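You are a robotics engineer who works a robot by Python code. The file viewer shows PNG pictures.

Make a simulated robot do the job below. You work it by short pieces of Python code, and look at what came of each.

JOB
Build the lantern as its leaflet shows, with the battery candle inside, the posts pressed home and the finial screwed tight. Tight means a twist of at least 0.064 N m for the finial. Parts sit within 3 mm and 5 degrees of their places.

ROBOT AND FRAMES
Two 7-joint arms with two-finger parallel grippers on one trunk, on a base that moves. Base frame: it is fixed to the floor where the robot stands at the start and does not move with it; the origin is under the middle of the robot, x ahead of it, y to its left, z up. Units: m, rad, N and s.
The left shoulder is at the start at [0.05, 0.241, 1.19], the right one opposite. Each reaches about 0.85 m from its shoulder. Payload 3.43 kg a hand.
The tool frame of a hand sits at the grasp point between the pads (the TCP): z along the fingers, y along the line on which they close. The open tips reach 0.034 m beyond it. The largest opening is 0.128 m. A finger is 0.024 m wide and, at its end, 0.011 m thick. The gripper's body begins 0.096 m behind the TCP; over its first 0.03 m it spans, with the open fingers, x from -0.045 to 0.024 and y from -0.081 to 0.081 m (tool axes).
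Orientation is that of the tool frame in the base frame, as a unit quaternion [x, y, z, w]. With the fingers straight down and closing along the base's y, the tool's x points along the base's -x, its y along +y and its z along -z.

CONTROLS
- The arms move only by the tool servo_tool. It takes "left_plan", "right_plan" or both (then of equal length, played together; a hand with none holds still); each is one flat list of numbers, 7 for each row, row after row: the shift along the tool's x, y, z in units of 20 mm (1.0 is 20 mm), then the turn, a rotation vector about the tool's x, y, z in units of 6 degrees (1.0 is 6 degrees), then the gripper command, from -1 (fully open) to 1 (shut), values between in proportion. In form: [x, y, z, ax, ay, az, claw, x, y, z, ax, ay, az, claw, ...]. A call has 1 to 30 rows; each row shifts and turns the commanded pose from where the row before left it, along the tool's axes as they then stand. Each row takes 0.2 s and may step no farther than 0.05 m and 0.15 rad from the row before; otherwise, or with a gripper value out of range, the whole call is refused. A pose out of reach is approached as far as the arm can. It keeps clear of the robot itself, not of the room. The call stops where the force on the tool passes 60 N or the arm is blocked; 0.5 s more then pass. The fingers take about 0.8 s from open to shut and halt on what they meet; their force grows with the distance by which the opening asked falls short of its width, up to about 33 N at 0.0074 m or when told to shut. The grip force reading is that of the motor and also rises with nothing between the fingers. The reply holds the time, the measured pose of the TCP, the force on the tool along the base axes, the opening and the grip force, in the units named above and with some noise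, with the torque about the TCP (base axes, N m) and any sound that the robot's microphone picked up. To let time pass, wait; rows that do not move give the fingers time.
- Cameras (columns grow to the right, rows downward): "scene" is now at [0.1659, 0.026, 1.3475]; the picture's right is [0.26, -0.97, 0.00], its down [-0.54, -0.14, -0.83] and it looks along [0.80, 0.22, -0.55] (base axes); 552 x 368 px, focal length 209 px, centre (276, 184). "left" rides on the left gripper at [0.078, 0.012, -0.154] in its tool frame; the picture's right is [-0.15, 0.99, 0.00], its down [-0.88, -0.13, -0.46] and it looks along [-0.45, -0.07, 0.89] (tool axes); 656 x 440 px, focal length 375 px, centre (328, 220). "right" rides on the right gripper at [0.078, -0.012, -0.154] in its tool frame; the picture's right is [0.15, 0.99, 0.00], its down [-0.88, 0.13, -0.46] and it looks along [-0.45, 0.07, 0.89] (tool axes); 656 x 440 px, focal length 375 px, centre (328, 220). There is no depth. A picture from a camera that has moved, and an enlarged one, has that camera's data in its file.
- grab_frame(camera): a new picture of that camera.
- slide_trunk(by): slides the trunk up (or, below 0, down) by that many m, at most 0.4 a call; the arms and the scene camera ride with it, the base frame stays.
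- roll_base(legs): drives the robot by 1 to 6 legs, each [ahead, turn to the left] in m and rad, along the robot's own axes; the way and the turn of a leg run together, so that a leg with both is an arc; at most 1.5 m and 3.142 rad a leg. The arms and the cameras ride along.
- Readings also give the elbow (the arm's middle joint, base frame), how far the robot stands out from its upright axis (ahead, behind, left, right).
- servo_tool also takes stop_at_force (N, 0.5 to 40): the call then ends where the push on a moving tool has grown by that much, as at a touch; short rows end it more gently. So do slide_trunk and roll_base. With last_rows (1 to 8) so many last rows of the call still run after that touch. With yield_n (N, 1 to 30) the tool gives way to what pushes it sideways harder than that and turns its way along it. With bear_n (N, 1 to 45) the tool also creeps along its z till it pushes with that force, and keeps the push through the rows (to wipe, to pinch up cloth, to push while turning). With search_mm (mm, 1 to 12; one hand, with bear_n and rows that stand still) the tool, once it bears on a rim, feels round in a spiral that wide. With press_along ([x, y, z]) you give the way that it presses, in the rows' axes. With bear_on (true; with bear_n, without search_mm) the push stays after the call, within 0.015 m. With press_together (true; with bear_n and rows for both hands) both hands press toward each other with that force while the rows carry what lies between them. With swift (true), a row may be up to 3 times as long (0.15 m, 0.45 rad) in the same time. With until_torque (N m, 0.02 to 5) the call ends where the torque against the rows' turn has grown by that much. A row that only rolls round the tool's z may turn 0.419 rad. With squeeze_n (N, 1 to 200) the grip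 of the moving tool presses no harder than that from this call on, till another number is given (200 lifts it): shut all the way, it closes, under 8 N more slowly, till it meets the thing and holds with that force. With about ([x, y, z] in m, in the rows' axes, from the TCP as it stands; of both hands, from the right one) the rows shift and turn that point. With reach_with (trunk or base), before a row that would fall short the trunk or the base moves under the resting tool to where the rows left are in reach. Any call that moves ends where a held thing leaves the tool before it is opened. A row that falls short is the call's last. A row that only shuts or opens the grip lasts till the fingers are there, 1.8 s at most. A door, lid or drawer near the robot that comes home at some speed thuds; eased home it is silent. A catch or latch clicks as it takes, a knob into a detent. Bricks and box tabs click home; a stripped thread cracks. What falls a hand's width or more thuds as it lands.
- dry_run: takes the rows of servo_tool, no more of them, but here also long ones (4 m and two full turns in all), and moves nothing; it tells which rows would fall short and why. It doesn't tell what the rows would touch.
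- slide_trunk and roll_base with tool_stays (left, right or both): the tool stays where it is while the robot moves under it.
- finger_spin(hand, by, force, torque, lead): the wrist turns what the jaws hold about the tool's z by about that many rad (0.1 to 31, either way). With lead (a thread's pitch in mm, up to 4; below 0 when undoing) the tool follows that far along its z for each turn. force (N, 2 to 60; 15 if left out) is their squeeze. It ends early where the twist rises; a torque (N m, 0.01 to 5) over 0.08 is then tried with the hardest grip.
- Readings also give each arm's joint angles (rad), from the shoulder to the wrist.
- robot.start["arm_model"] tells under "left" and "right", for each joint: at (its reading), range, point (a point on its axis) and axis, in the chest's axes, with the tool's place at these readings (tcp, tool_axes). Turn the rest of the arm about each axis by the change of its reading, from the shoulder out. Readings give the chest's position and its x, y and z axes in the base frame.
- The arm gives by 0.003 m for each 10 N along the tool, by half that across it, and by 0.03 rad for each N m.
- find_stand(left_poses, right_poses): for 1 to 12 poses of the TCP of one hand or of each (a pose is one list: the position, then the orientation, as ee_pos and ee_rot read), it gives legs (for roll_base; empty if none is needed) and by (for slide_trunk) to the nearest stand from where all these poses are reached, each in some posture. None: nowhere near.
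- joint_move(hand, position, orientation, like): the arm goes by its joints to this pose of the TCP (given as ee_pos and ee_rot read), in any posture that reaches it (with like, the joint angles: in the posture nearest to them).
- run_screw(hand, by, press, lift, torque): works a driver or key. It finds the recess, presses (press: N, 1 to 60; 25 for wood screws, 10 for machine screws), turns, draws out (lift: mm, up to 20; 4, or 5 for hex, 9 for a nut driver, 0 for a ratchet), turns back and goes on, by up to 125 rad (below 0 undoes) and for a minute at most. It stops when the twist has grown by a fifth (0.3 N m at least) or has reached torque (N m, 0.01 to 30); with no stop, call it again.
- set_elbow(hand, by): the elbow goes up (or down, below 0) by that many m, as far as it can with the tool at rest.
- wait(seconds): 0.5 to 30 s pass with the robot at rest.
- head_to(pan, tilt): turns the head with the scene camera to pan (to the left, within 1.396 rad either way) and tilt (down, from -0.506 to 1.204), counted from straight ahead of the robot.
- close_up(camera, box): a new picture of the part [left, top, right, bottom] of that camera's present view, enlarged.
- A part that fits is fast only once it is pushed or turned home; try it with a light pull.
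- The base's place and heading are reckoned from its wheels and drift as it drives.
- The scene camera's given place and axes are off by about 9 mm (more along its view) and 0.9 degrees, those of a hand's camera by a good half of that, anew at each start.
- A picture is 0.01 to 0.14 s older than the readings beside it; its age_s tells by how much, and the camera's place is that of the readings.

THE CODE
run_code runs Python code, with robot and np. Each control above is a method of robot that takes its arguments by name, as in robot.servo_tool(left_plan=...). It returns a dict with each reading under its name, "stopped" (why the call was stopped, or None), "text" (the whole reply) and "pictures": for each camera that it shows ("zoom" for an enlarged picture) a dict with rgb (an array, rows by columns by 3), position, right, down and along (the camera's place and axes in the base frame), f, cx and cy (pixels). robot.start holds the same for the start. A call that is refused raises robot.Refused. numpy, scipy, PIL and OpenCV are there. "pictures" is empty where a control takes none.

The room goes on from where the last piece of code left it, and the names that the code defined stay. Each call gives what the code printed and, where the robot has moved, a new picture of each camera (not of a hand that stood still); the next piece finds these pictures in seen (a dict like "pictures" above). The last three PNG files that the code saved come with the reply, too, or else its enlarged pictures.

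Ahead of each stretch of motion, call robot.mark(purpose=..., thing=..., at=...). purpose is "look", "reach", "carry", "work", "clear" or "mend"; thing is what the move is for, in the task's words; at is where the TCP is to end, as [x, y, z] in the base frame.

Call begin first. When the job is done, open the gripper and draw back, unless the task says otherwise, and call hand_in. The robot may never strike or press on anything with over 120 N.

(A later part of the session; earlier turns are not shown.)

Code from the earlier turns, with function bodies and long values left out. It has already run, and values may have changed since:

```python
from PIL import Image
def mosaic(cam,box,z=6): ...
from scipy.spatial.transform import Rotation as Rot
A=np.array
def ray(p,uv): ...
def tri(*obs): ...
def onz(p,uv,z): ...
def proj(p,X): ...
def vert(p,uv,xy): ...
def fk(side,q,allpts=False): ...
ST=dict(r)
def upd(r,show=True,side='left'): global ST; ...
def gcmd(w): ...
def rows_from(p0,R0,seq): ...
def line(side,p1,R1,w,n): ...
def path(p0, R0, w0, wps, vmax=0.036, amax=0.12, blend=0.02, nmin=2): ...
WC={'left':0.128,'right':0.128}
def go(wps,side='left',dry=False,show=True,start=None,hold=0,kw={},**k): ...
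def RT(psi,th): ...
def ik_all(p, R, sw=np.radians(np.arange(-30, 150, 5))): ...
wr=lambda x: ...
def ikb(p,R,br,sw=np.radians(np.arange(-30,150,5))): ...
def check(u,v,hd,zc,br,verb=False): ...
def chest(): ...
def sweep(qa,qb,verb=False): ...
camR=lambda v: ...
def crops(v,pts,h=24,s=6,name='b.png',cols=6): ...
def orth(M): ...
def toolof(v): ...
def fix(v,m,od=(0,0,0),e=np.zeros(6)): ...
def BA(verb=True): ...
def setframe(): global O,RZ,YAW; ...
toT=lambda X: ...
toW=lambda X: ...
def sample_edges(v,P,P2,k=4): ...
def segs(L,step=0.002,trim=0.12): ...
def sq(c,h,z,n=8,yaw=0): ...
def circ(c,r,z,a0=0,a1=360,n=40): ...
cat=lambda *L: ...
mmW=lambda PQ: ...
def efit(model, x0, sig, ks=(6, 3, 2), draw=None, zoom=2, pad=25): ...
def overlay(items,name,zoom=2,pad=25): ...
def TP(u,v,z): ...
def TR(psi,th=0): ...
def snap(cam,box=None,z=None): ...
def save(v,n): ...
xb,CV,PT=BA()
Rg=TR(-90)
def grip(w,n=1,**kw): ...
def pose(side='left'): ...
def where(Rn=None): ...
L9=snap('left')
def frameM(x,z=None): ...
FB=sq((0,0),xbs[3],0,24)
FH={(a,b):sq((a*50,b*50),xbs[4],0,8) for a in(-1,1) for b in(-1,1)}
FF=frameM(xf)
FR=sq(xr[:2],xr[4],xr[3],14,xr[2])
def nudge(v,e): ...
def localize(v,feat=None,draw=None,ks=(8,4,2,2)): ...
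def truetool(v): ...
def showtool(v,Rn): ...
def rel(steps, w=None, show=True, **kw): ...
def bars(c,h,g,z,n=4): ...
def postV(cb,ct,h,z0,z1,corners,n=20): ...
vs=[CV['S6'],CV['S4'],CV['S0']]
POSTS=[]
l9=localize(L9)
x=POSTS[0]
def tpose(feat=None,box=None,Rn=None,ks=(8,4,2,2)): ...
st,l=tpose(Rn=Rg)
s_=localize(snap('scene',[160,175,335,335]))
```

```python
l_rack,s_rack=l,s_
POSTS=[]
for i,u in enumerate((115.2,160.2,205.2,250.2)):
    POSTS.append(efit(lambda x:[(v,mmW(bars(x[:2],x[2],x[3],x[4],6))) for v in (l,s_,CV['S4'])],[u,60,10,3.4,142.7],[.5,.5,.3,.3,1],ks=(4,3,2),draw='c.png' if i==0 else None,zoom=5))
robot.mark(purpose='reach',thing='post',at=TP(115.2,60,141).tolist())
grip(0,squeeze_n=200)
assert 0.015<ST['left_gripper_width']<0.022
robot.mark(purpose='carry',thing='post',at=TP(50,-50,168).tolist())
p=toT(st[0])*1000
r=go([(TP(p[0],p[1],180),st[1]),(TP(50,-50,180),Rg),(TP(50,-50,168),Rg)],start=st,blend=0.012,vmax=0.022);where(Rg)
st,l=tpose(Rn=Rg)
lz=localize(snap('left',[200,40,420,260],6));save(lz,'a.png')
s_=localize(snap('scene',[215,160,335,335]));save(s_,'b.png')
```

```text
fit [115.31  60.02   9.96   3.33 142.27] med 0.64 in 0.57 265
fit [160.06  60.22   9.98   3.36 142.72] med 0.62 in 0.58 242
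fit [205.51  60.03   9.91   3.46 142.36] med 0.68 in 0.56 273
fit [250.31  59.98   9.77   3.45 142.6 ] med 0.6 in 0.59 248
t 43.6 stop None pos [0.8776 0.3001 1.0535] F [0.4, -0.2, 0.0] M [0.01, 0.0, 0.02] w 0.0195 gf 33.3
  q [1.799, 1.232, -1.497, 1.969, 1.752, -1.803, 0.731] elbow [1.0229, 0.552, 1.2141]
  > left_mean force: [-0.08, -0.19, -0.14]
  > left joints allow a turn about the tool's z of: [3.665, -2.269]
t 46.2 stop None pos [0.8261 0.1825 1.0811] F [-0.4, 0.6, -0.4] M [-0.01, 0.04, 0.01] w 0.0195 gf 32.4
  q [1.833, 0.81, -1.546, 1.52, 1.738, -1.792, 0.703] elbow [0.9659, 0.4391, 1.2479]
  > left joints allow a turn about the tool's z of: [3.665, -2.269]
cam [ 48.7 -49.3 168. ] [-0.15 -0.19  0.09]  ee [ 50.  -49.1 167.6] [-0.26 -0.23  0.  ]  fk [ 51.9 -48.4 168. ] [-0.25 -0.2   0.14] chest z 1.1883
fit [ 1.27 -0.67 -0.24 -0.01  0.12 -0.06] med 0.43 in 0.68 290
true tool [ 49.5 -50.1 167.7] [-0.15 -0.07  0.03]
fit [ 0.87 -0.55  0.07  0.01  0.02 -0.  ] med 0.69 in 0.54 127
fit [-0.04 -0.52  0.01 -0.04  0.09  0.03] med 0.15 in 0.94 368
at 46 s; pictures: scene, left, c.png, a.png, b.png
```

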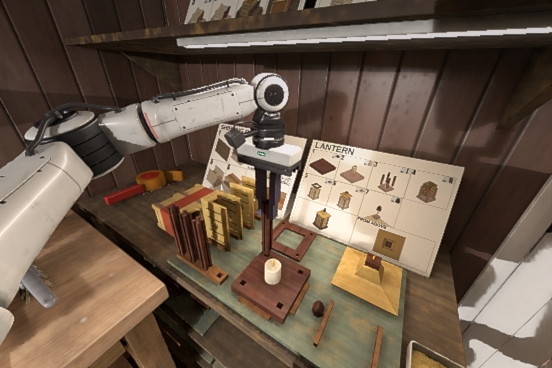

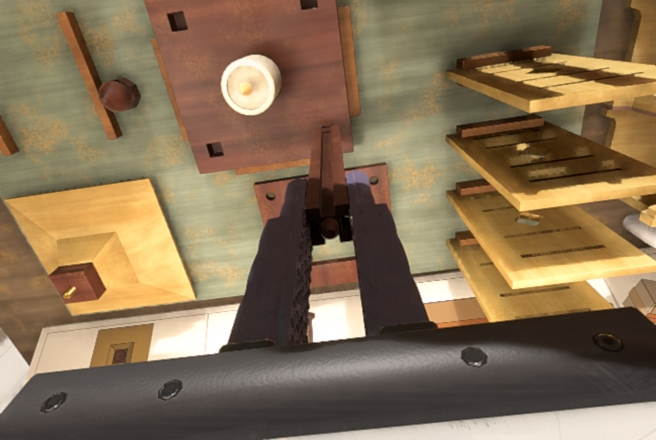

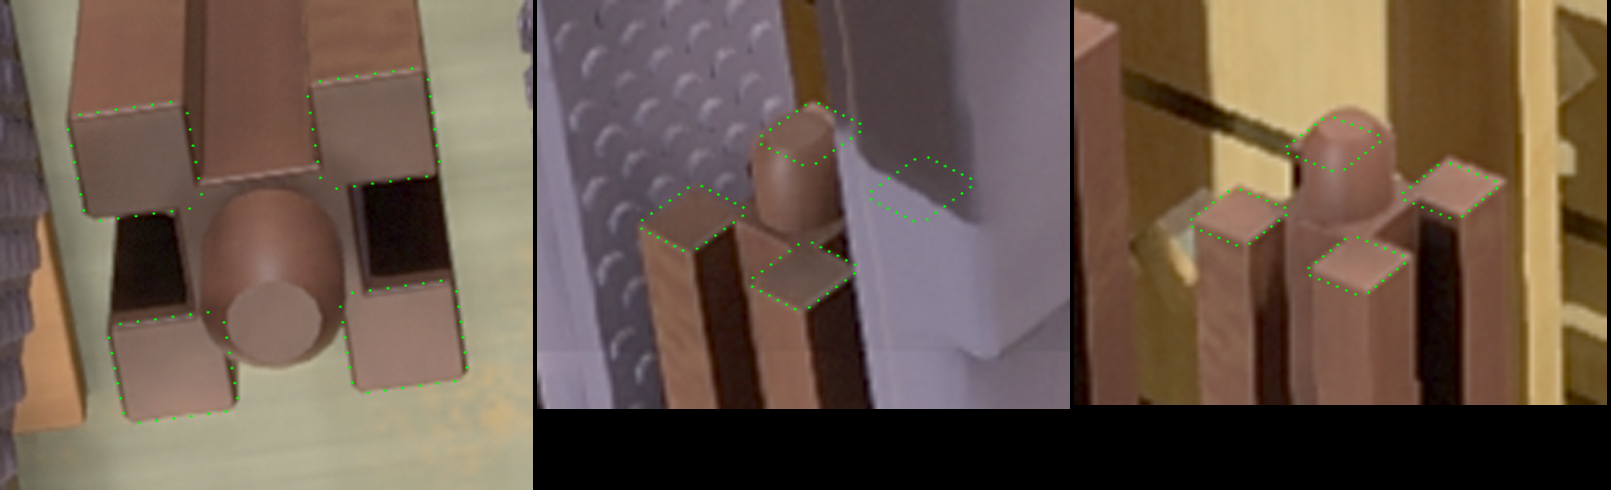

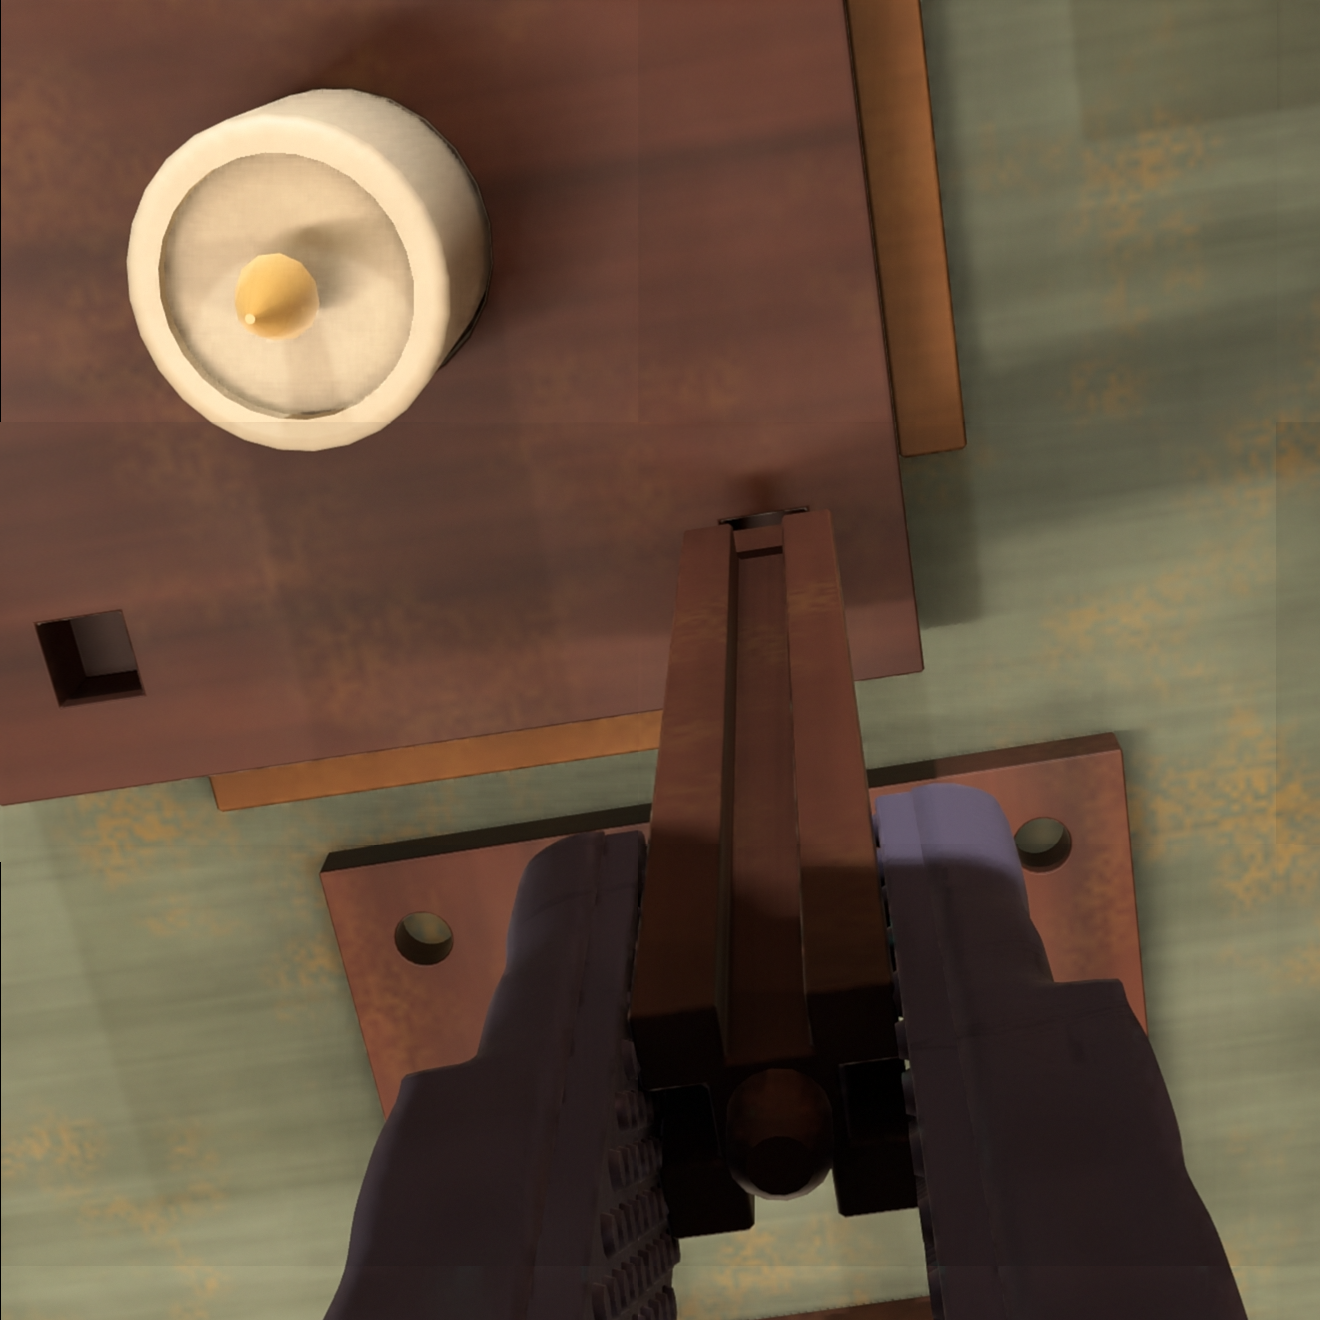

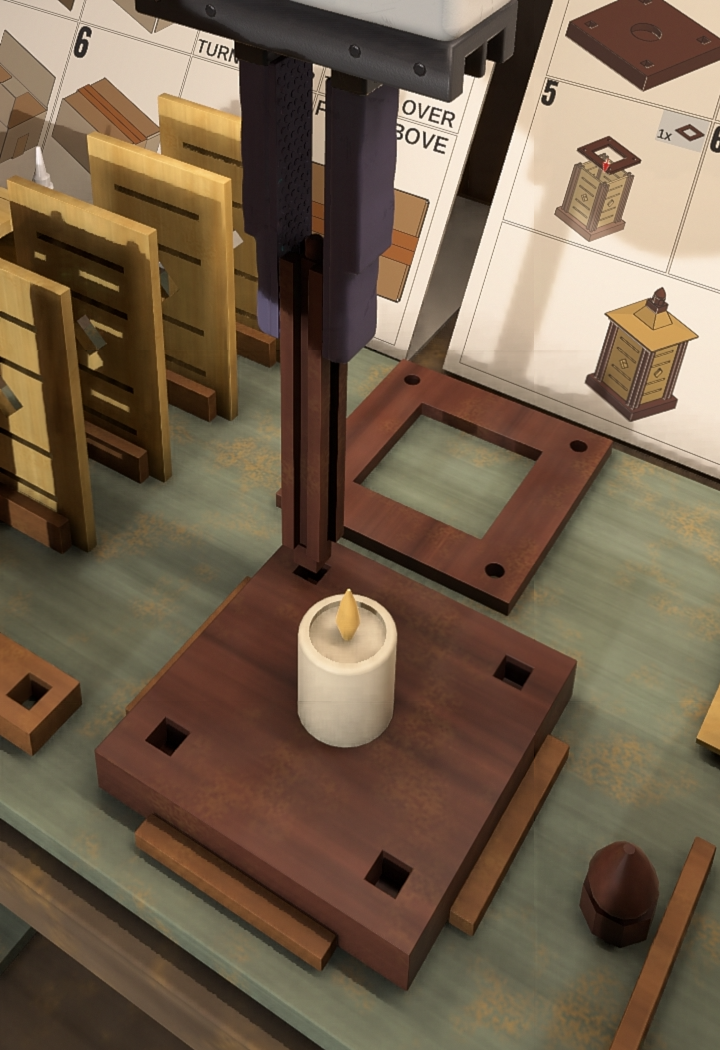

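```python
def postfit(lz,s_,st,draw='a.png'):
    t=toT(st[0])*1000
    def M(x):
        cb,ct,z0=x[:2],x[2:4],x[4];cm=cb+(ct-cb)*0.7;z1=z0+105
        bot=segs([((cb[0]+s*10,cb[1]+10,z0),(cb[0]+s*3.4,cb[1]+10,z0)) for s in(-1,1)],12)
        bot2=segs([((cb[0]-10,cb[1]+s*10,z0),(cb[0]-10,cb[1]+s*3.4,z0)) for s in(-1,1)],5)
        return [(lz,mmW(cat(postV(cb,cm,10,z0-10,z1,[(1,1),(-1,1)]),bot))),(s_,mmW(cat(postV(cb,cm,9.9,z0-10,z1,[(1,1),(-1,-1)],30),postV(cb,cm,10,z0-10,z1,[(-1,.33),(-1,-.33),(.33,1)],15),bot2)))]
    return efit(M,[t[0],t[1],t[0],t[1],t[2]-148.8],[2,2,.3,.3,.3],ks=(8,4,2),draw=draw,zoom=3)
x=postfit(lz,s_,st)
overlay([(s_,mmW(cat(sq(x[:2],6,x[4]-14),FH[(1,-1)]))),(lz,mmW(cat(sq(x[:2],6,x[4]-14),FH[(1,-1)])))],'b.png',8)
```

```text
fit [ 49.74 -49.94  49.44 -50.51  18.92] med 0.31 in 0.87 171
at 46 s; pictures: a.png, b.png
```

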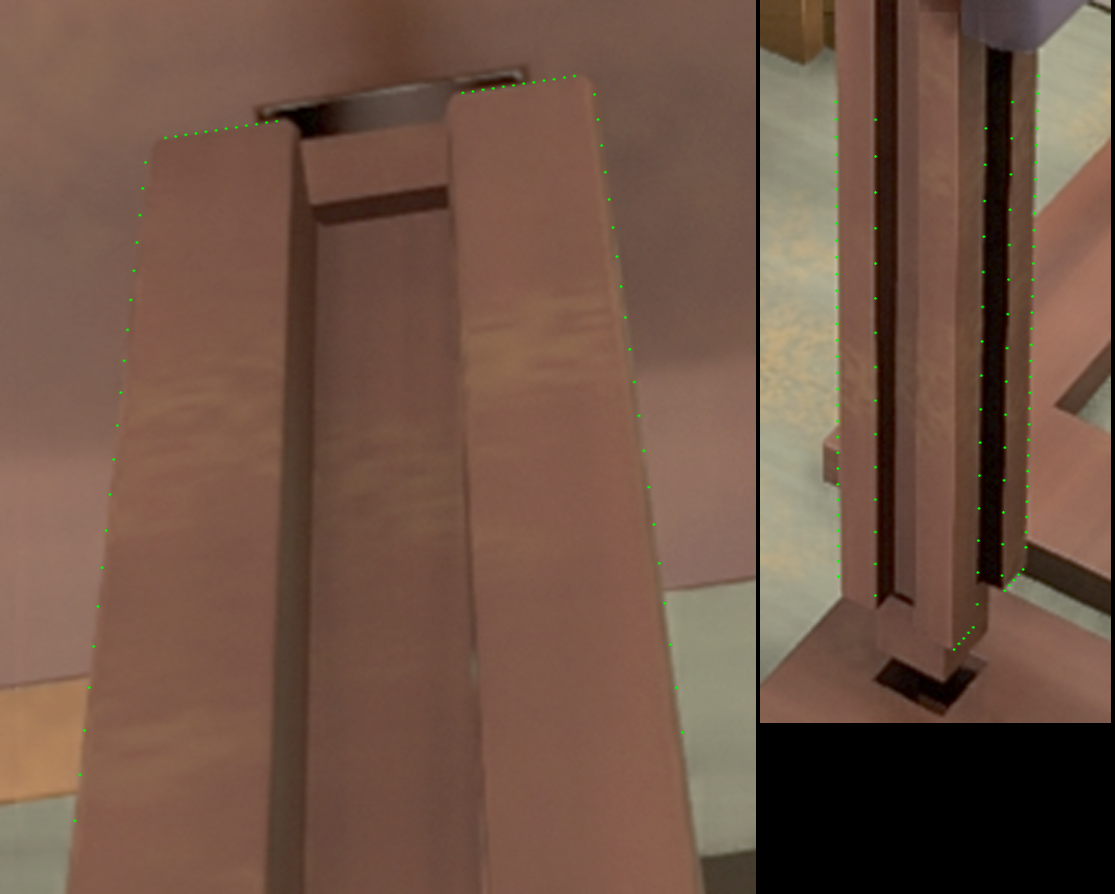

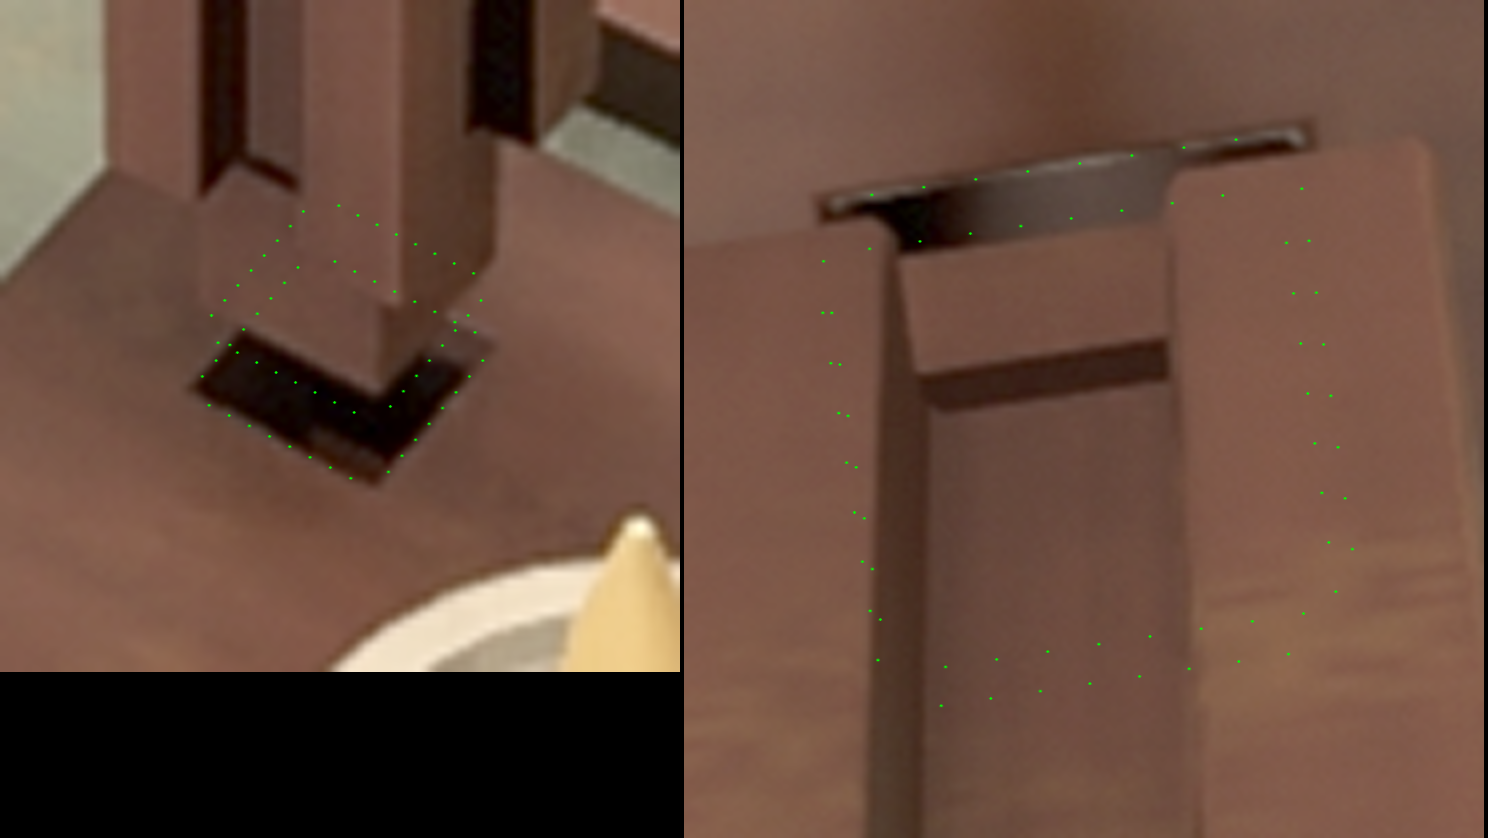

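```python
robot.mark(purpose='work',thing='post',at=TP(50,-50,149).tolist())
r=rel([(0.3,0,-2)]+[(0,0,-2.5)]*7,stop_at_force=8);where(Rg)
st,l=tpose(Rn=Rg)
s_=localize(snap('scene',[215,160,335,335]));lz=localize(snap('left',[200,40,420,260],6));x=postfit(lz,s_,st)
```

```text
t 48.0 stop None pos [0.8278 0.1819 1.0635] F [0.8, -0.3, 4.8] M [-0.03, -0.09, 0.02] w 0.0195 gf 33.3
  q [1.798, 0.822, -1.552, 1.536, 1.723, -1.759, 0.702] elbow [0.9693, 0.4405, 1.2366]
  > left joints allow a turn about the tool's z of: [3.665, -2.269]
cam [ 49.2 -49.2 150.1] [-0.02  0.1   0.1 ]  ee [ 51.6 -49.9 150. ] [0.01 0.16 0.16]  fk [ 52.1 -48.6 149.9] [-0.01  0.13  0.09] chest z 1.1884
fit [ 1.95 -1.5  -0.37  0.06  0.11 -0.1 ] med 0.37 in 0.69 278
true tool [ 50.5 -50.7 149.7] [0.05 0.19 0.01]
fit [-0.04 -0.87 -0.02 -0.01  0.08  0.02] med 0.16 in 0.9 363
fit [-0.05 -1.3  -1.22 -0.01 -0.17 -0.  ] med 1.01 in 0.42 120
fit [ 49.67 -49.78  49.69 -49.46   2.23] med 0.33 in 0.78 175
at 48 s; pictures: scene, left, a.png
```

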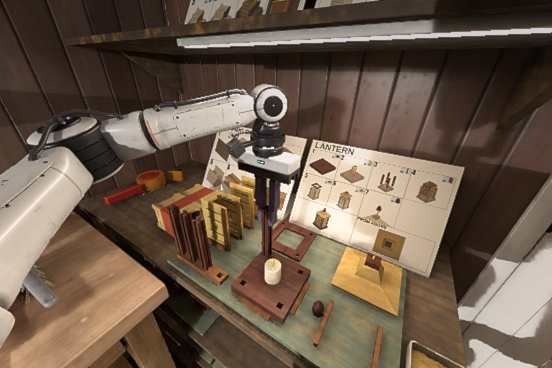

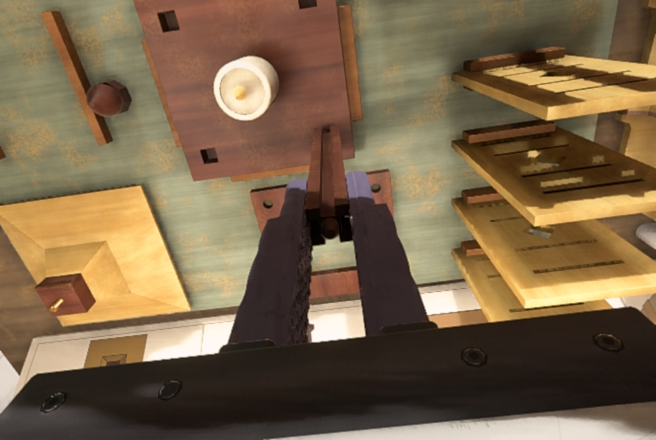

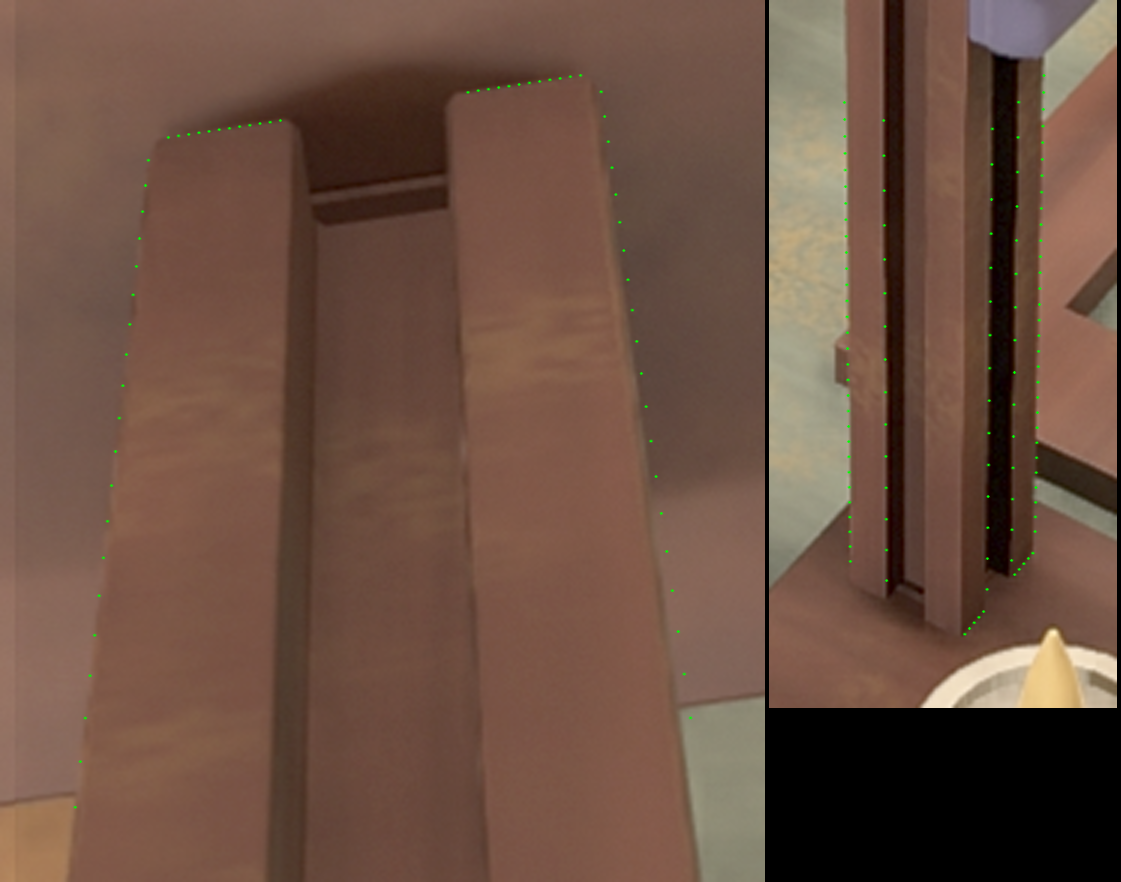

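```python
r=rel([(0,0,0)]*5,bear_n=30);where(Rg)
st,l=tpose(Rn=Rg)
s_=localize(snap('scene',[215,160,335,335]));lz=localize(snap('left',[200,40,420,260],6),ks=(14,8,4,2));x=postfit(lz,s_,st)
```

```text
t 49.2 stop None pos [0.8276 0.1823 1.0605] F [3.8, 1.8, 27.8] M [0.1, -0.14, -0.01] w 0.0196 gf 33.0
  q [1.787, 0.826, -1.546, 1.541, 1.71, -1.752, 0.703] elbow [0.9717, 0.4428, 1.2354]
  > left_mean force: [2.46, 0.52, 20.17]
  > left joints allow a turn about the tool's z of: [3.665, -2.269]
  > heard: snap
cam [ 49.7 -49.3 147.6] [-0.47  0.05  0.21]  ee [ 51.5 -49.5 147. ] [-0.5  -0.13  0.16]  fk [ 51.6 -49.4 147.5] [-0.53  0.01  0.19] chest z 1.1881
fit [ 0.92 -1.   -0.1   0.02  0.05 -0.14] med 0.36 in 0.67 279
true tool [ 50.1 -50.3 147.5] [-0.44  0.1   0.07]
fit [-0.09 -0.73  0.07 -0.02  0.08  0.03] med 0.17 in 0.91 362
fit [ 0.17 -0.03  0.7  -0.1  -0.11 -0.1 ] med 0.47 in 0.59 116
fit [ 50.32 -50.24  49.91 -50.4    0.11] med 0.24 in 0.9 176
at 49 s; pictures: scene, a.png
```

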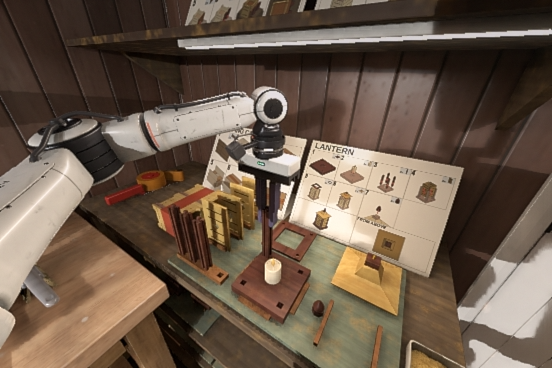

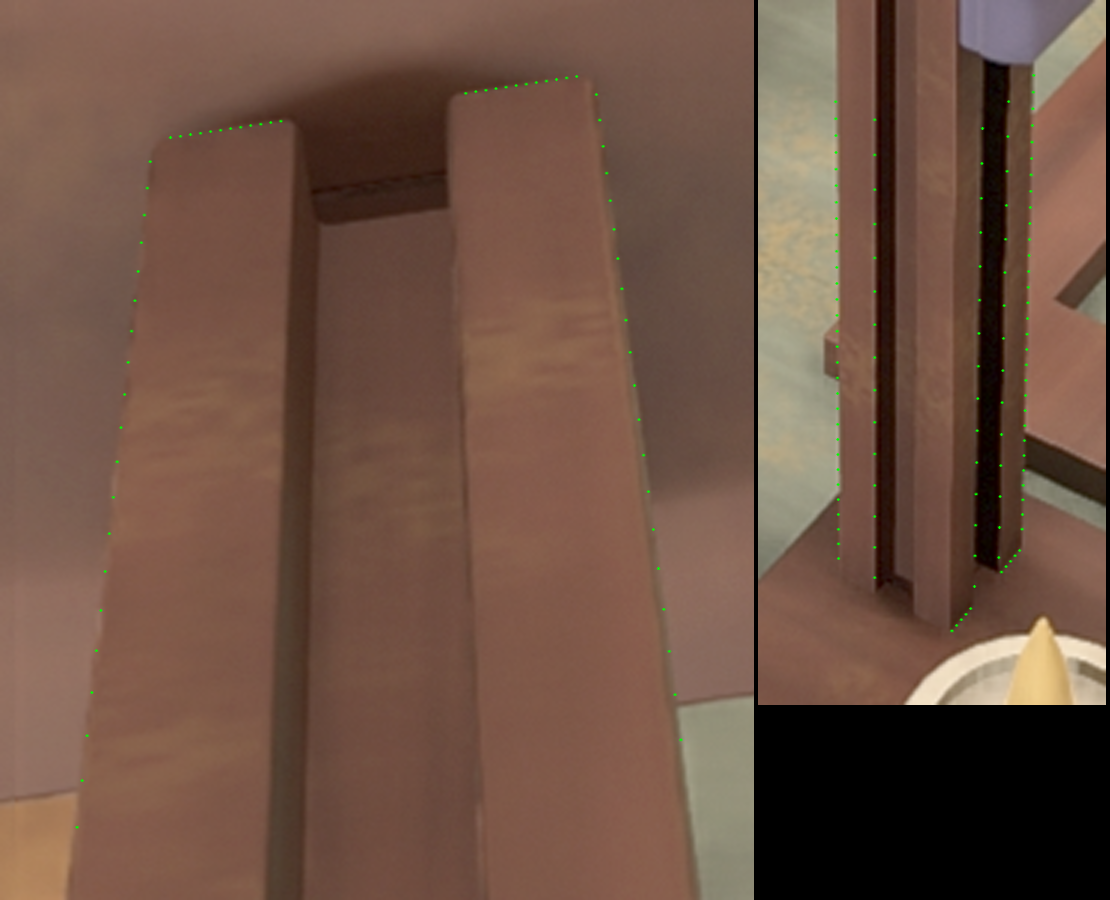

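```python
r=rel([(0,0,0.6),(0,0,0.6),(0,0,0),(0,0,0),(0,0,0)]);where(Rg)
st,l=tpose(Rn=Rg)
```

```text
t 50.3 stop None pos [0.8276 0.1823 1.0605] F [3.9, 0.0, 25.3] M [0.04, -0.17, 0.02] w 0.0195 gf 32.7
  q [1.785, 0.826, -1.543, 1.543, 1.709, -1.754, 0.705] elbow [0.9717, 0.4428, 1.2354]
  > left_mean force: [4.04, 0.46, 25.78]
  > left joints allow a turn about the tool's z of: [3.665, -2.269]
cam [ 49.6 -49.3 147.7] [-0.49 -0.01  0.22]  ee [ 51.5 -49.5 147. ] [-0.5  -0.13  0.16]  fk [ 51.2 -49.1 147.1] [-0.48 -0.01  0.17] chest z 1.188
fit [ 0.97 -1.06 -0.1   0.03  0.06 -0.14] med 0.37 in 0.68 283
true tool [ 50.1 -50.3 147.5] [-0.46  0.05  0.08]
at 50 s; pictures: scene, 506_zoom.png, 507_zoom.png, 508_zoom.png
```

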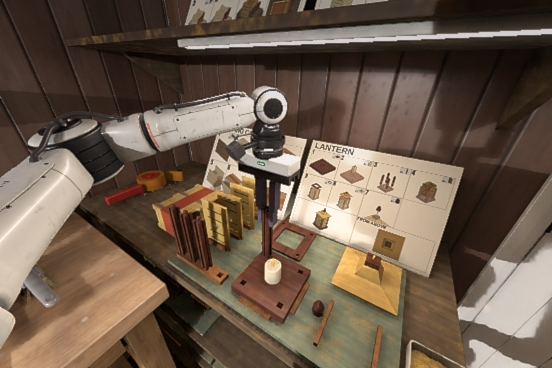

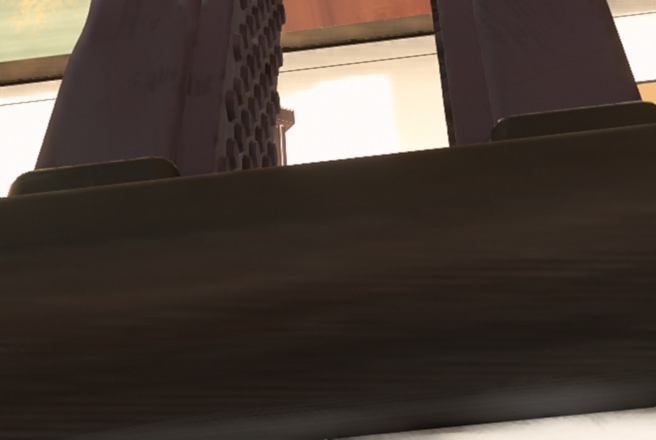

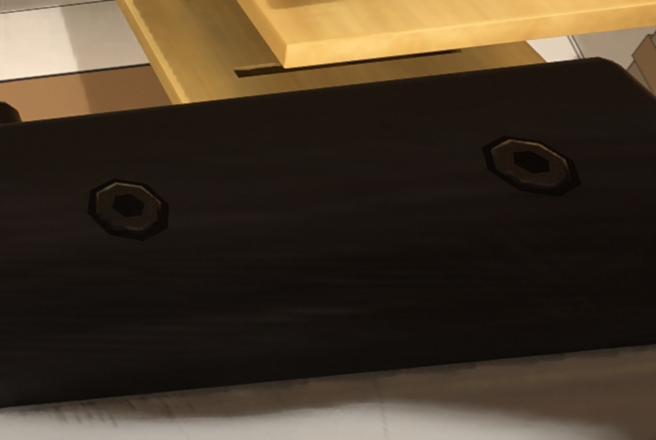

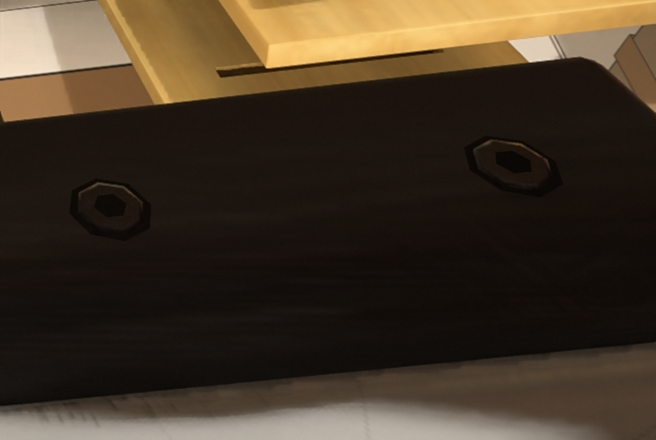

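```python
def tiny(): Image.fromarray(np.zeros((8,8,3),np.uint8)).save('z.png')
r=rel([(0,0,4),(0,0,3),(0,0,1.9),(0,0,0),(0,0,0),(0,0,0)]);where(Rg)
st,l=tpose(Rn=Rg);tiny()
```

```text
t 51.6 stop None pos [0.8276 0.1822 1.0605] F [1.1, -0.5, 8.8] M [-0.21, -0.12, -0.01] w 0.0195 gf 33.4
  q [1.787, 0.827, -1.539, 1.546, 1.709, -1.758, 0.709] elbow [0.9717, 0.4428, 1.2354]
  > left_mean force: [2.13, -0.36, 8.71]
  > left joints allow a turn about the tool's z of: [3.665, -2.269]
cam [ 49.7 -49.3 147.6] [-0.44  0.02  0.2 ]  ee [ 51.5 -49.6 147. ] [-0.5  -0.13  0.16]  fk [ 51.6 -50.3 148.4] [-0.52 -0.01  0.25] chest z 1.1881
fit [ 1.02 -1.09 -0.07  0.03  0.07 -0.14] med 0.34 in 0.68 282
true tool [ 50.2 -50.4 147.5] [-0.4   0.08  0.06]
at 52 s; pictures: scene, z.png
```

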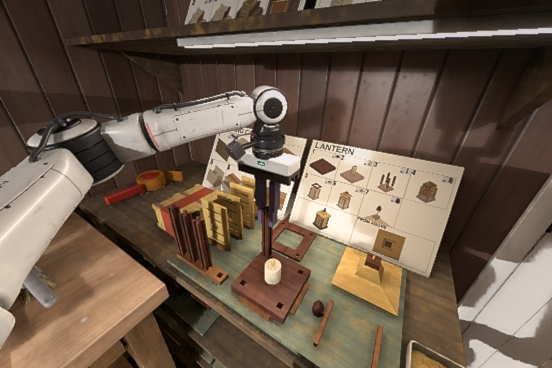

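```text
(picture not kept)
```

```python
r=rel([(0,0,3.5),(0,0,2.4),(0,0,0),(0,0,0),(0,0,0)]);where(Rg)
st,l=tpose(Rn=Rg);s_=localize(snap('scene',[215,160,335,335]));tiny()
```

```text
t 52.7 stop None pos [0.8276 0.1819 1.0607] F [0.2, 0.3, -2.6] M [-0.31, -0.1, 0.07] w 0.0195 gf 32.8
  q [1.787, 0.826, -1.539, 1.545, 1.71, -1.761, 0.709] elbow [0.9717, 0.4428, 1.2354]
  > left_mean force: [0.35, -0.53, -2.03]
  > left joints allow a turn about the tool's z of: [3.665, -2.269]
cam [ 50.  -49.1 147.4] [-0.23  0.03  0.3 ]  ee [ 51.4 -49.9 147.2] [-0.32  0.02  0.16]  fk [ 51.1 -49.8 147.9] [-0.3  -0.06  0.24] chest z 1.1881
fit [ 1.38 -1.73 -0.11 -0.01  0.13 -0.25] med 0.35 in 0.76 275
true tool [ 50.4 -50.9 147.3] [-0.22  0.16  0.05]
fit [ 0.34 -0.23 -0.03 -0.05  0.09 -0.01] med 0.2 in 0.91 361
at 53 s; pictures: scene, z.png
```

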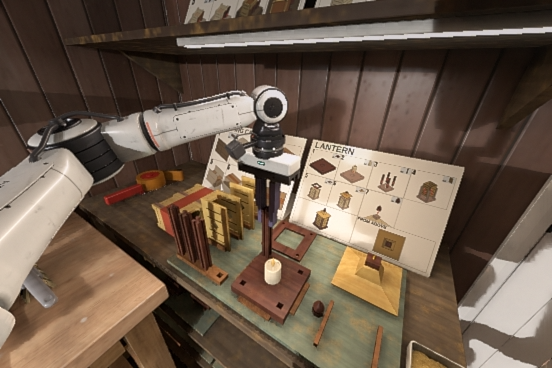

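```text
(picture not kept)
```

```python
import io,contextlib
@contextlib.contextmanager
def quiet():
    with contextlib.redirect_stdout(io.StringIO()): yield
def brief(r):
    ex=[ln for ln in r['text'].split('\n') if ln.startswith(('heard','left_mean')) or not ln.startswith(('clock','left','right','trunk travel','robot x','stands out','chest ','head pan','stopped in'))]
    print('t',r['clock'],'stop',r['stopped'],'T',np.round(toT(r['left_ee_pos'])*1000,1),'F',r['left_wrist_force'],'M',r['left_moment'],'w',r['left_gripper_width'],'gf',r['left_grasp_force'],ex)
def upd(r,show=True,side='left'):
    global ST
    ST=r
    if show: brief(r)
    return r
def T(feat=None,Rn=None,box=None):
    with quiet(): l=localize(snap('left',box),feat,ks=(12,8,4,2,2))
    showtool(l,Rn if Rn is not None else Rg);return truetool(l),l
def to_post(i):
    global st,l,s_
    robot.mark(purpose='clear',thing='post',at=(st[0]+[0,0,0.06]).tolist())
    grip(0.032);st,l=T();p=toT(st[0])*1000;u,v=POSTS[i][:2]
    robot.mark(purpose='reach',thing='post',at=TP(u,v,141).tolist())
    go([(TP(p[0],p[1],210),Rg),(TP(u,v,206),Rg),(TP(u,v,141),Rg)],start=st,blend=0.018,vmax=0.03)
    st,l=T()
    with quiet(): s_=localize(snap('scene',[160,175,335,335]))
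    x=efit(lambda x:[(w,mmW(bars(x[:2],10,3.35,x[2],6))) for w in (l,s_)],[u,v,142.5],[1,1,.5],ks=(8,4,2),draw='c.png',zoom=2,pad=90)
    print('post minus tool',x-toT(st[0])*1000,ST['left_joint angles']);return x
FEAT=[FB,FH[(-1,1)],FH[(1,1)],FH[(-1,-1)],FF,FR]
x=to_post(1)
```

```text
t 53.5 stop None T [ 51.5 -49.5 148.8] F [0.2, -0.3, -0.6] M [0.01, 0.02, -0.01] w 0.0323 gf 0.1 ['left_mean force: [0.28, -0.23, -1.43]']
true tool [ 50.6 -50.5 148.4] [ 0.29  0.33 -0.4 ]
t 56.4 stop None T [159.5  62.8 140.9] F [0.0, 0.3, 0.2] M [0.01, 0.01, -0.04] w 0.0323 gf 0.0 []
true tool [159.6  61.2 139.6] [-0.15 -0.09  0.25]
fit [160.99  60.39 141.81] med 0.64 in 0.54 153
post minus tool [ 1.3978 -0.7728  2.1731] [1.855, 1.312, -1.566, 1.913, 1.728, -1.812, 0.592]
at 56 s; pictures: scene, left, c.png
```

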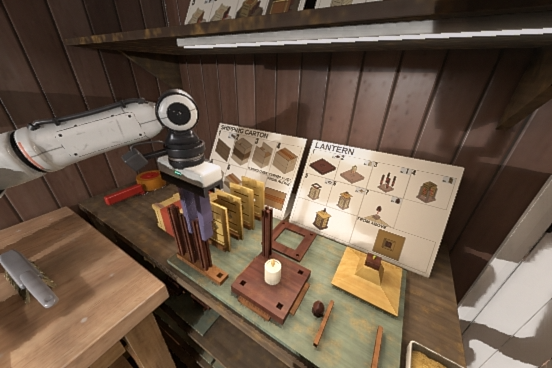

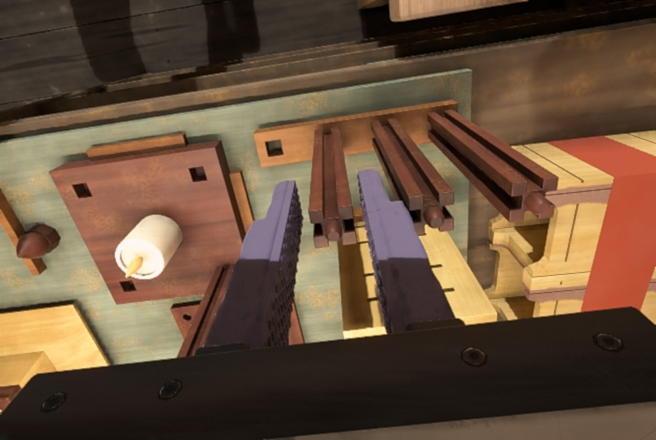

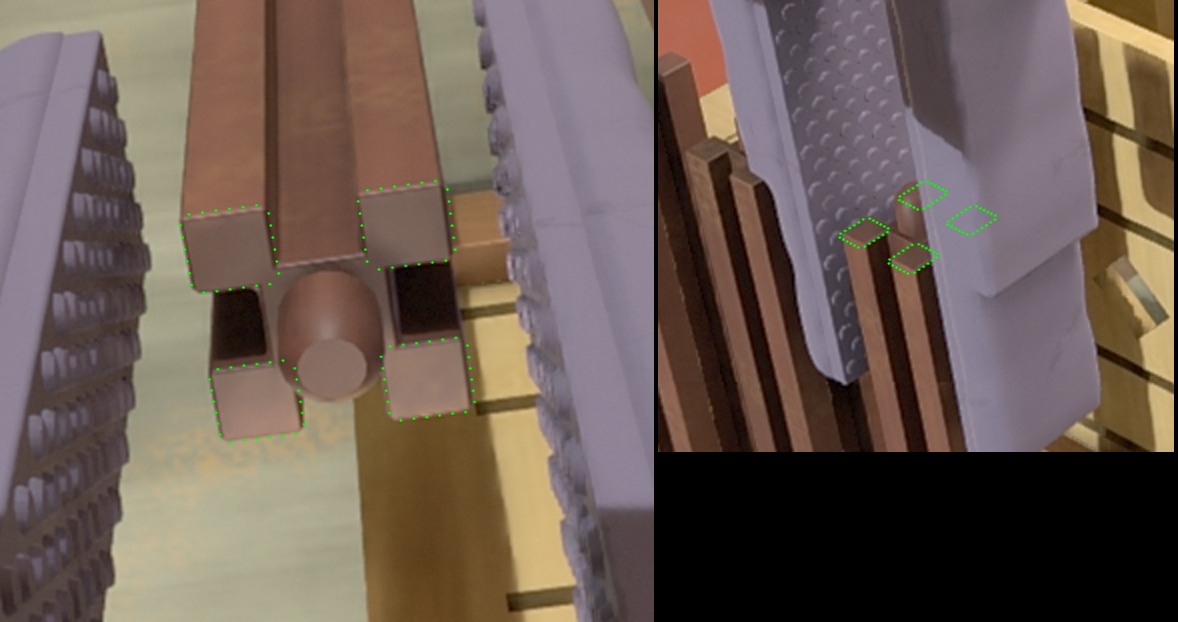

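```python
def rect(u0,u1,v0,v1,z,step=5):
    k=[(u0,v1,z),(u1,v1,z),(u1,v0,z),(u0,v0,z)]
    return cat(*[segs([(k[i],k[(i+1)%4])],int(max(3,np.linalg.norm(A(k[i])-k[(i+1)%4])/step))) for i in range(4)])
vs=[CV['S6'],CV['L6'],l_rack,l9,CV['L7'],CV['S4']]
x=efit(lambda x:[(v,mmW(rect(*x))) for v in (CV['S6'],l_rack,CV['S4'])],[100,265,45,75,-8],[2]*5,ks=(6,3,2),draw='a.png');FRK=rect(*x)
STAT=[FRK]
for uvs in [[(1050-24,748),(1045,757),(939,1017),(920,1010)],[(1313,903),(1338,915)]]: print([np.round(toT(onz(CV['S6'],uv,O[2]-0.0125))*1000) for uv in uvs])
for uvs in [[(517,187),(482,473)],[(817,307),(750,570)],[(1103,395),(1299,497)],[(961,449),(901,650)]]:
    q=A([toT(onz(CV['L6'],uv,O[2]-0.0125))*1000 for uv in uvs])
    x=efit(lambda x:[(v,mmW(rect(*x))) for v in vs],[q[:,0].min(),q[:,0].max(),q[:,1].min(),q[:,1].max(),-12.5],[2]*5,ks=(5,3,2));STAT.append(rect(*x,step=8))
bd=lambda x:segs([((-280,x[0],x[3]),(280,x[1],x[3])),((x[2],95,x[3]),(x[2],0,x[3]))],40,0.03)
x=efit(lambda x:[(v,mmW(bd(x))) for v in vs],[95,95,280,-22.5],[1]*4,ks=(3,2,2));STAT.append(bd(x))
overlay([(l_rack,mmW(cat(*STAT)))],'b.png')
BO=np.zeros(3)
def bmove(PQ,b): 
    Z=Rot.from_euler('z',b[2],degrees=True);return Z.apply(PQ[0])+[b[0],b[1],0],Z.apply(PQ[1])+[b[0],b[1],0]
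def bpt(u,v,z=0): return Rot.from_euler('z',BO[2],degrees=True).apply([u,v,z])+[BO[0],BO[1],0]
OPEN=[(-1,1),(1,1),(-1,-1)];LOOSE=[FF,FR]
def basefit(views):
    global BO,FEAT
    with quiet(): vv=[localize(v,STAT+LOOSE,ks=(5,3,2)) for v in views]
    B=cat(FB,*[FH[k] for k in OPEN])
    BO=efit(lambda b:[(v,mmW(bmove(B,b))) for v in vv],BO,[1,1,1],ks=(5,3,2));FEAT=STAT+LOOSE+[bmove(B,BO)];return vv
basefit([l_rack,s_rack]);l,s_=basefit([l,s_]);showtool(l,Rg)
x=efit(lambda x:[(w,mmW(bars(x[:2],10,3.35,x[2],6))) for w in (l,s_)],[160.2,60,142.5],[1,1,.5],ks=(8,4,2))
```

```text
Traceback (most recent call last):
  File "code40", line 5, in <module>
    x=efit(lambda x:[(v,mmW(rect(*x))) for v in (CV['S6'],l_rack,CV['S4'])],[100,265,45,75,-8],[2]*5,ks=(6,3,2),draw='a.png');FRK=rect(*x)
  File "code23", line 36, in efit
    s=least_squares(f,x,loss='cauchy',f_scale=max(0.6,k/4),x_scale=sig);x=s.x
  File "code23", line 35, in f
    return np.concatenate([(((proj(v,PQ[0])-e[0])*e[1]).sum(1))[e[2]] for (v,PQ),e in zip(model(y),E)]+[(y-x0)/sig])
                              ~~~~~~~~~~~~~^~~~~
ValueError: operands could not be broadcast together with shapes (76,2) (78,2)
at 56 s; pictures: none, as the robot has not moved
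```

```python
def rect(u0,u1,v0,v1,z,step=5):
    k=[(u0,v1,z),(u1,v1,z),(u1,v0,z),(u0,v0,z)]
    return cat(*[segs([(k[i],k[(i+1)%4])],(24 if step==5 else 12) if np.linalg.norm(A(k[i])-k[(i+1)%4])>45 else (8 if step==5 else 4)) for i in range(4)])
vs=[CV['S6'],CV['L6'],l_rack,l9,CV['L7'],CV['S4']]
x=efit(lambda x:[(v,mmW(rect(*x))) for v in (CV['S6'],l_rack,CV['S4'])],[100,265,45,75,-8],[2]*5,ks=(6,3,2),draw='a.png');FRK=rect(*x)
STAT=[FRK]
for uvs in [[(517,187),(482,473)],[(817,307),(750,570)],[(1103,395),(1299,497)],[(961,449),(901,650)]]:
    q=A([toT(onz(CV['L6'],uv,O[2]-0.0125))*1000 for uv in uvs])
    x=efit(lambda x:[(v,mmW(rect(*x))) for v in vs],[q[:,0].min(),q[:,0].max(),q[:,1].min(),q[:,1].max(),-12.5],[2]*5,ks=(5,3,2));STAT.append(rect(*x,step=8))
bd=lambda x:segs([((-280,x[0],x[3]),(280,x[1],x[3])),((x[2],95,x[3]),(x[2],0,x[3]))],40,0.03)
x=efit(lambda x:[(v,mmW(bd(x))) for v in vs],[95,95,280,-22.5],[1]*4,ks=(3,2,2));STAT.append(bd(x))
overlay([(l_rack,mmW(cat(*STAT)))],'b.png')
BO=np.zeros(3)
def bmove(PQ,b): 
    Z=Rot.from_euler('z',b[2],degrees=True);return Z.apply(PQ[0])+[b[0],b[1],0],Z.apply(PQ[1])+[b[0],b[1],0]
def bpt(u,v,z=0): return Rot.from_euler('z',BO[2],degrees=True).apply([u,v,z])+[BO[0],BO[1],0]
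OPEN=[(-1,1),(1,1),(-1,-1)];LOOSE=[FF,FR]
def basefit(views):
    global BO,FEAT
    with quiet(): vv=[localize(v,STAT+LOOSE,ks=(5,3,2)) for v in views]
    B=cat(FB,*[FH[k] for k in OPEN])
    BO=efit(lambda b:[(v,mmW(bmove(B,b))) for v in vv],BO,[1,1,1],ks=(5,3,2));FEAT=STAT+LOOSE+[bmove(B,BO)];return vv
basefit([l_rack,s_rack]);l,s_=basefit([l,s_]);showtool(l,Rg)
x=efit(lambda x:[(w,mmW(bars(x[:2],10,3.35,x[2],6))) for w in (l,s_)],[160.2,60,142.5],[1,1,.5],ks=(8,4,2))
```

```text
Traceback (most recent call last):
  File "code41", line 5, in <module>
    x=efit(lambda x:[(v,mmW(rect(*x))) for v in (CV['S6'],l_rack,CV['S4'])],[100,265,45,75,-8],[2]*5,ks=(6,3,2),draw='a.png');FRK=rect(*x)
  File "code23", line 36, in efit
    s=least_squares(f,x,loss='cauchy',f_scale=max(0.6,k/4),x_scale=sig);x=s.x
  File "code23", line 35, in f
    return np.concatenate([(((proj(v,PQ[0])-e[0])*e[1]).sum(1))[e[2]] for (v,PQ),e in zip(model(y),E)]+[(y-x0)/sig])
                              ~~~~~~~~~~~~~^~~~~
ValueError: operands could not be broadcast together with shapes (96,2) (64,2)
at 56 s; pictures: none, as the robot has not moved
```

```python
def rect(u0,u1,v0,v1,z,nu=24,nv=8):
    k=[(u0,v1,z),(u1,v1,z),(u1,v0,z),(u0,v0,z)]
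    return cat(*[segs([(k[i],k[(i+1)%4])],nv if i%2 else nu) for i in range(4)])
vs=[CV['S6'],CV['L6'],l_rack,l9,CV['L7'],CV['S4']]
x=efit(lambda x:[(v,mmW(rect(*x))) for v in (CV['S6'],l_rack,CV['S4'])],[100,265,45,75,-8],[2]*5,ks=(6,3,2),draw='a.png');FRK=rect(*x)
STAT=[FRK]
for uvs,nn in [([(517,187),(482,473)],(3,12)),([(817,307),(750,570)],(3,12)),([(1103,395),(1299,497)],(12,3)),([(961,449),(901,650)],(3,12))]:
    q=A([toT(onz(CV['L6'],uv,O[2]-0.0125))*1000 for uv in uvs])
    x=efit(lambda x:[(v,mmW(rect(*x,*nn))) for v in vs],[q[:,0].min(),q[:,0].max(),q[:,1].min(),q[:,1].max(),-12.5],[2]*5,ks=(5,3,2));STAT.append(rect(*x,*nn))
bd=lambda x:segs([((-280,x[0],x[3]),(280,x[1],x[3])),((x[2],95,x[3]),(x[2],0,x[3]))],40,0.03)
x=efit(lambda x:[(v,mmW(bd(x))) for v in vs],[95,95,280,-22.5],[1]*4,ks=(3,2,2));STAT.append(bd(x))
overlay([(l_rack,mmW(cat(*STAT)))],'b.png')
BO=np.zeros(3)
def bmove(PQ,b): 
    Z=Rot.from_euler('z',b[2],degrees=True);return Z.apply(PQ[0])+[b[0],b[1],0],Z.apply(PQ[1])+[b[0],b[1],0]
def bpt(u,v,z=0): return Rot.from_euler('z',BO[2],degrees=True).apply([u,v,z])+[BO[0],BO[1],0]
OPEN=[(-1,1),(1,1),(-1,-1)];LOOSE=[FF,FR]
def basefit(views):
    global BO,FEAT
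    with quiet(): vv=[localize(v,STAT+LOOSE,ks=(5,3,2)) for v in views]
    B=cat(FB,*[FH[k] for k in OPEN])
    BO=efit(lambda b:[(v,mmW(bmove(B,b))) for v in vv],BO,[1,1,1],ks=(5,3,2));FEAT=STAT+LOOSE+[bmove(B,BO)];return vv
basefit([l_rack,s_rack]);l,s_=basefit([l,s_]);showtool(l,Rg)
x=efit(lambda x:[(w,mmW(bars(x[:2],10,3.35,x[2],6))) for w in (l,s_)],[160.2,60,142.5],[1,1,.5],ks=(8,4,2))
```

```text
fit [100.77 264.73  45.89  74.34  -7.24] med 0.34 in 0.75 159
fit [-244.09 -236.68  -29.59   70.09  -10.31] med 0.2 in 0.96 96
fit [-143.95 -136.51  -29.73   69.94  -10.24] med 0.28 in 0.92 167
fit [-41.84  41.99  70.38  80.61 -13.94] med 0.24 in 0.83 157
fit [-80.53 -71.03 -41.89  42.04 -14.21] med 0.34 in 0.89 150
fit [ 95.45  94.52 280.36 -22.29] med 0.71 in 0.54 259
fit [ 0.01 -0.01 -0.06] med 0.23 in 0.94 369
fit [-0.23  0.24 -0.2 ] med 0.31 in 0.85 370
true tool [158.6  61.5 141.7] [-0.12 -0.52  0.21]
fit [159.86  60.2  142.92] med 0.6 in 0.51 150
at 56 s; pictures: a.png, b.png
```

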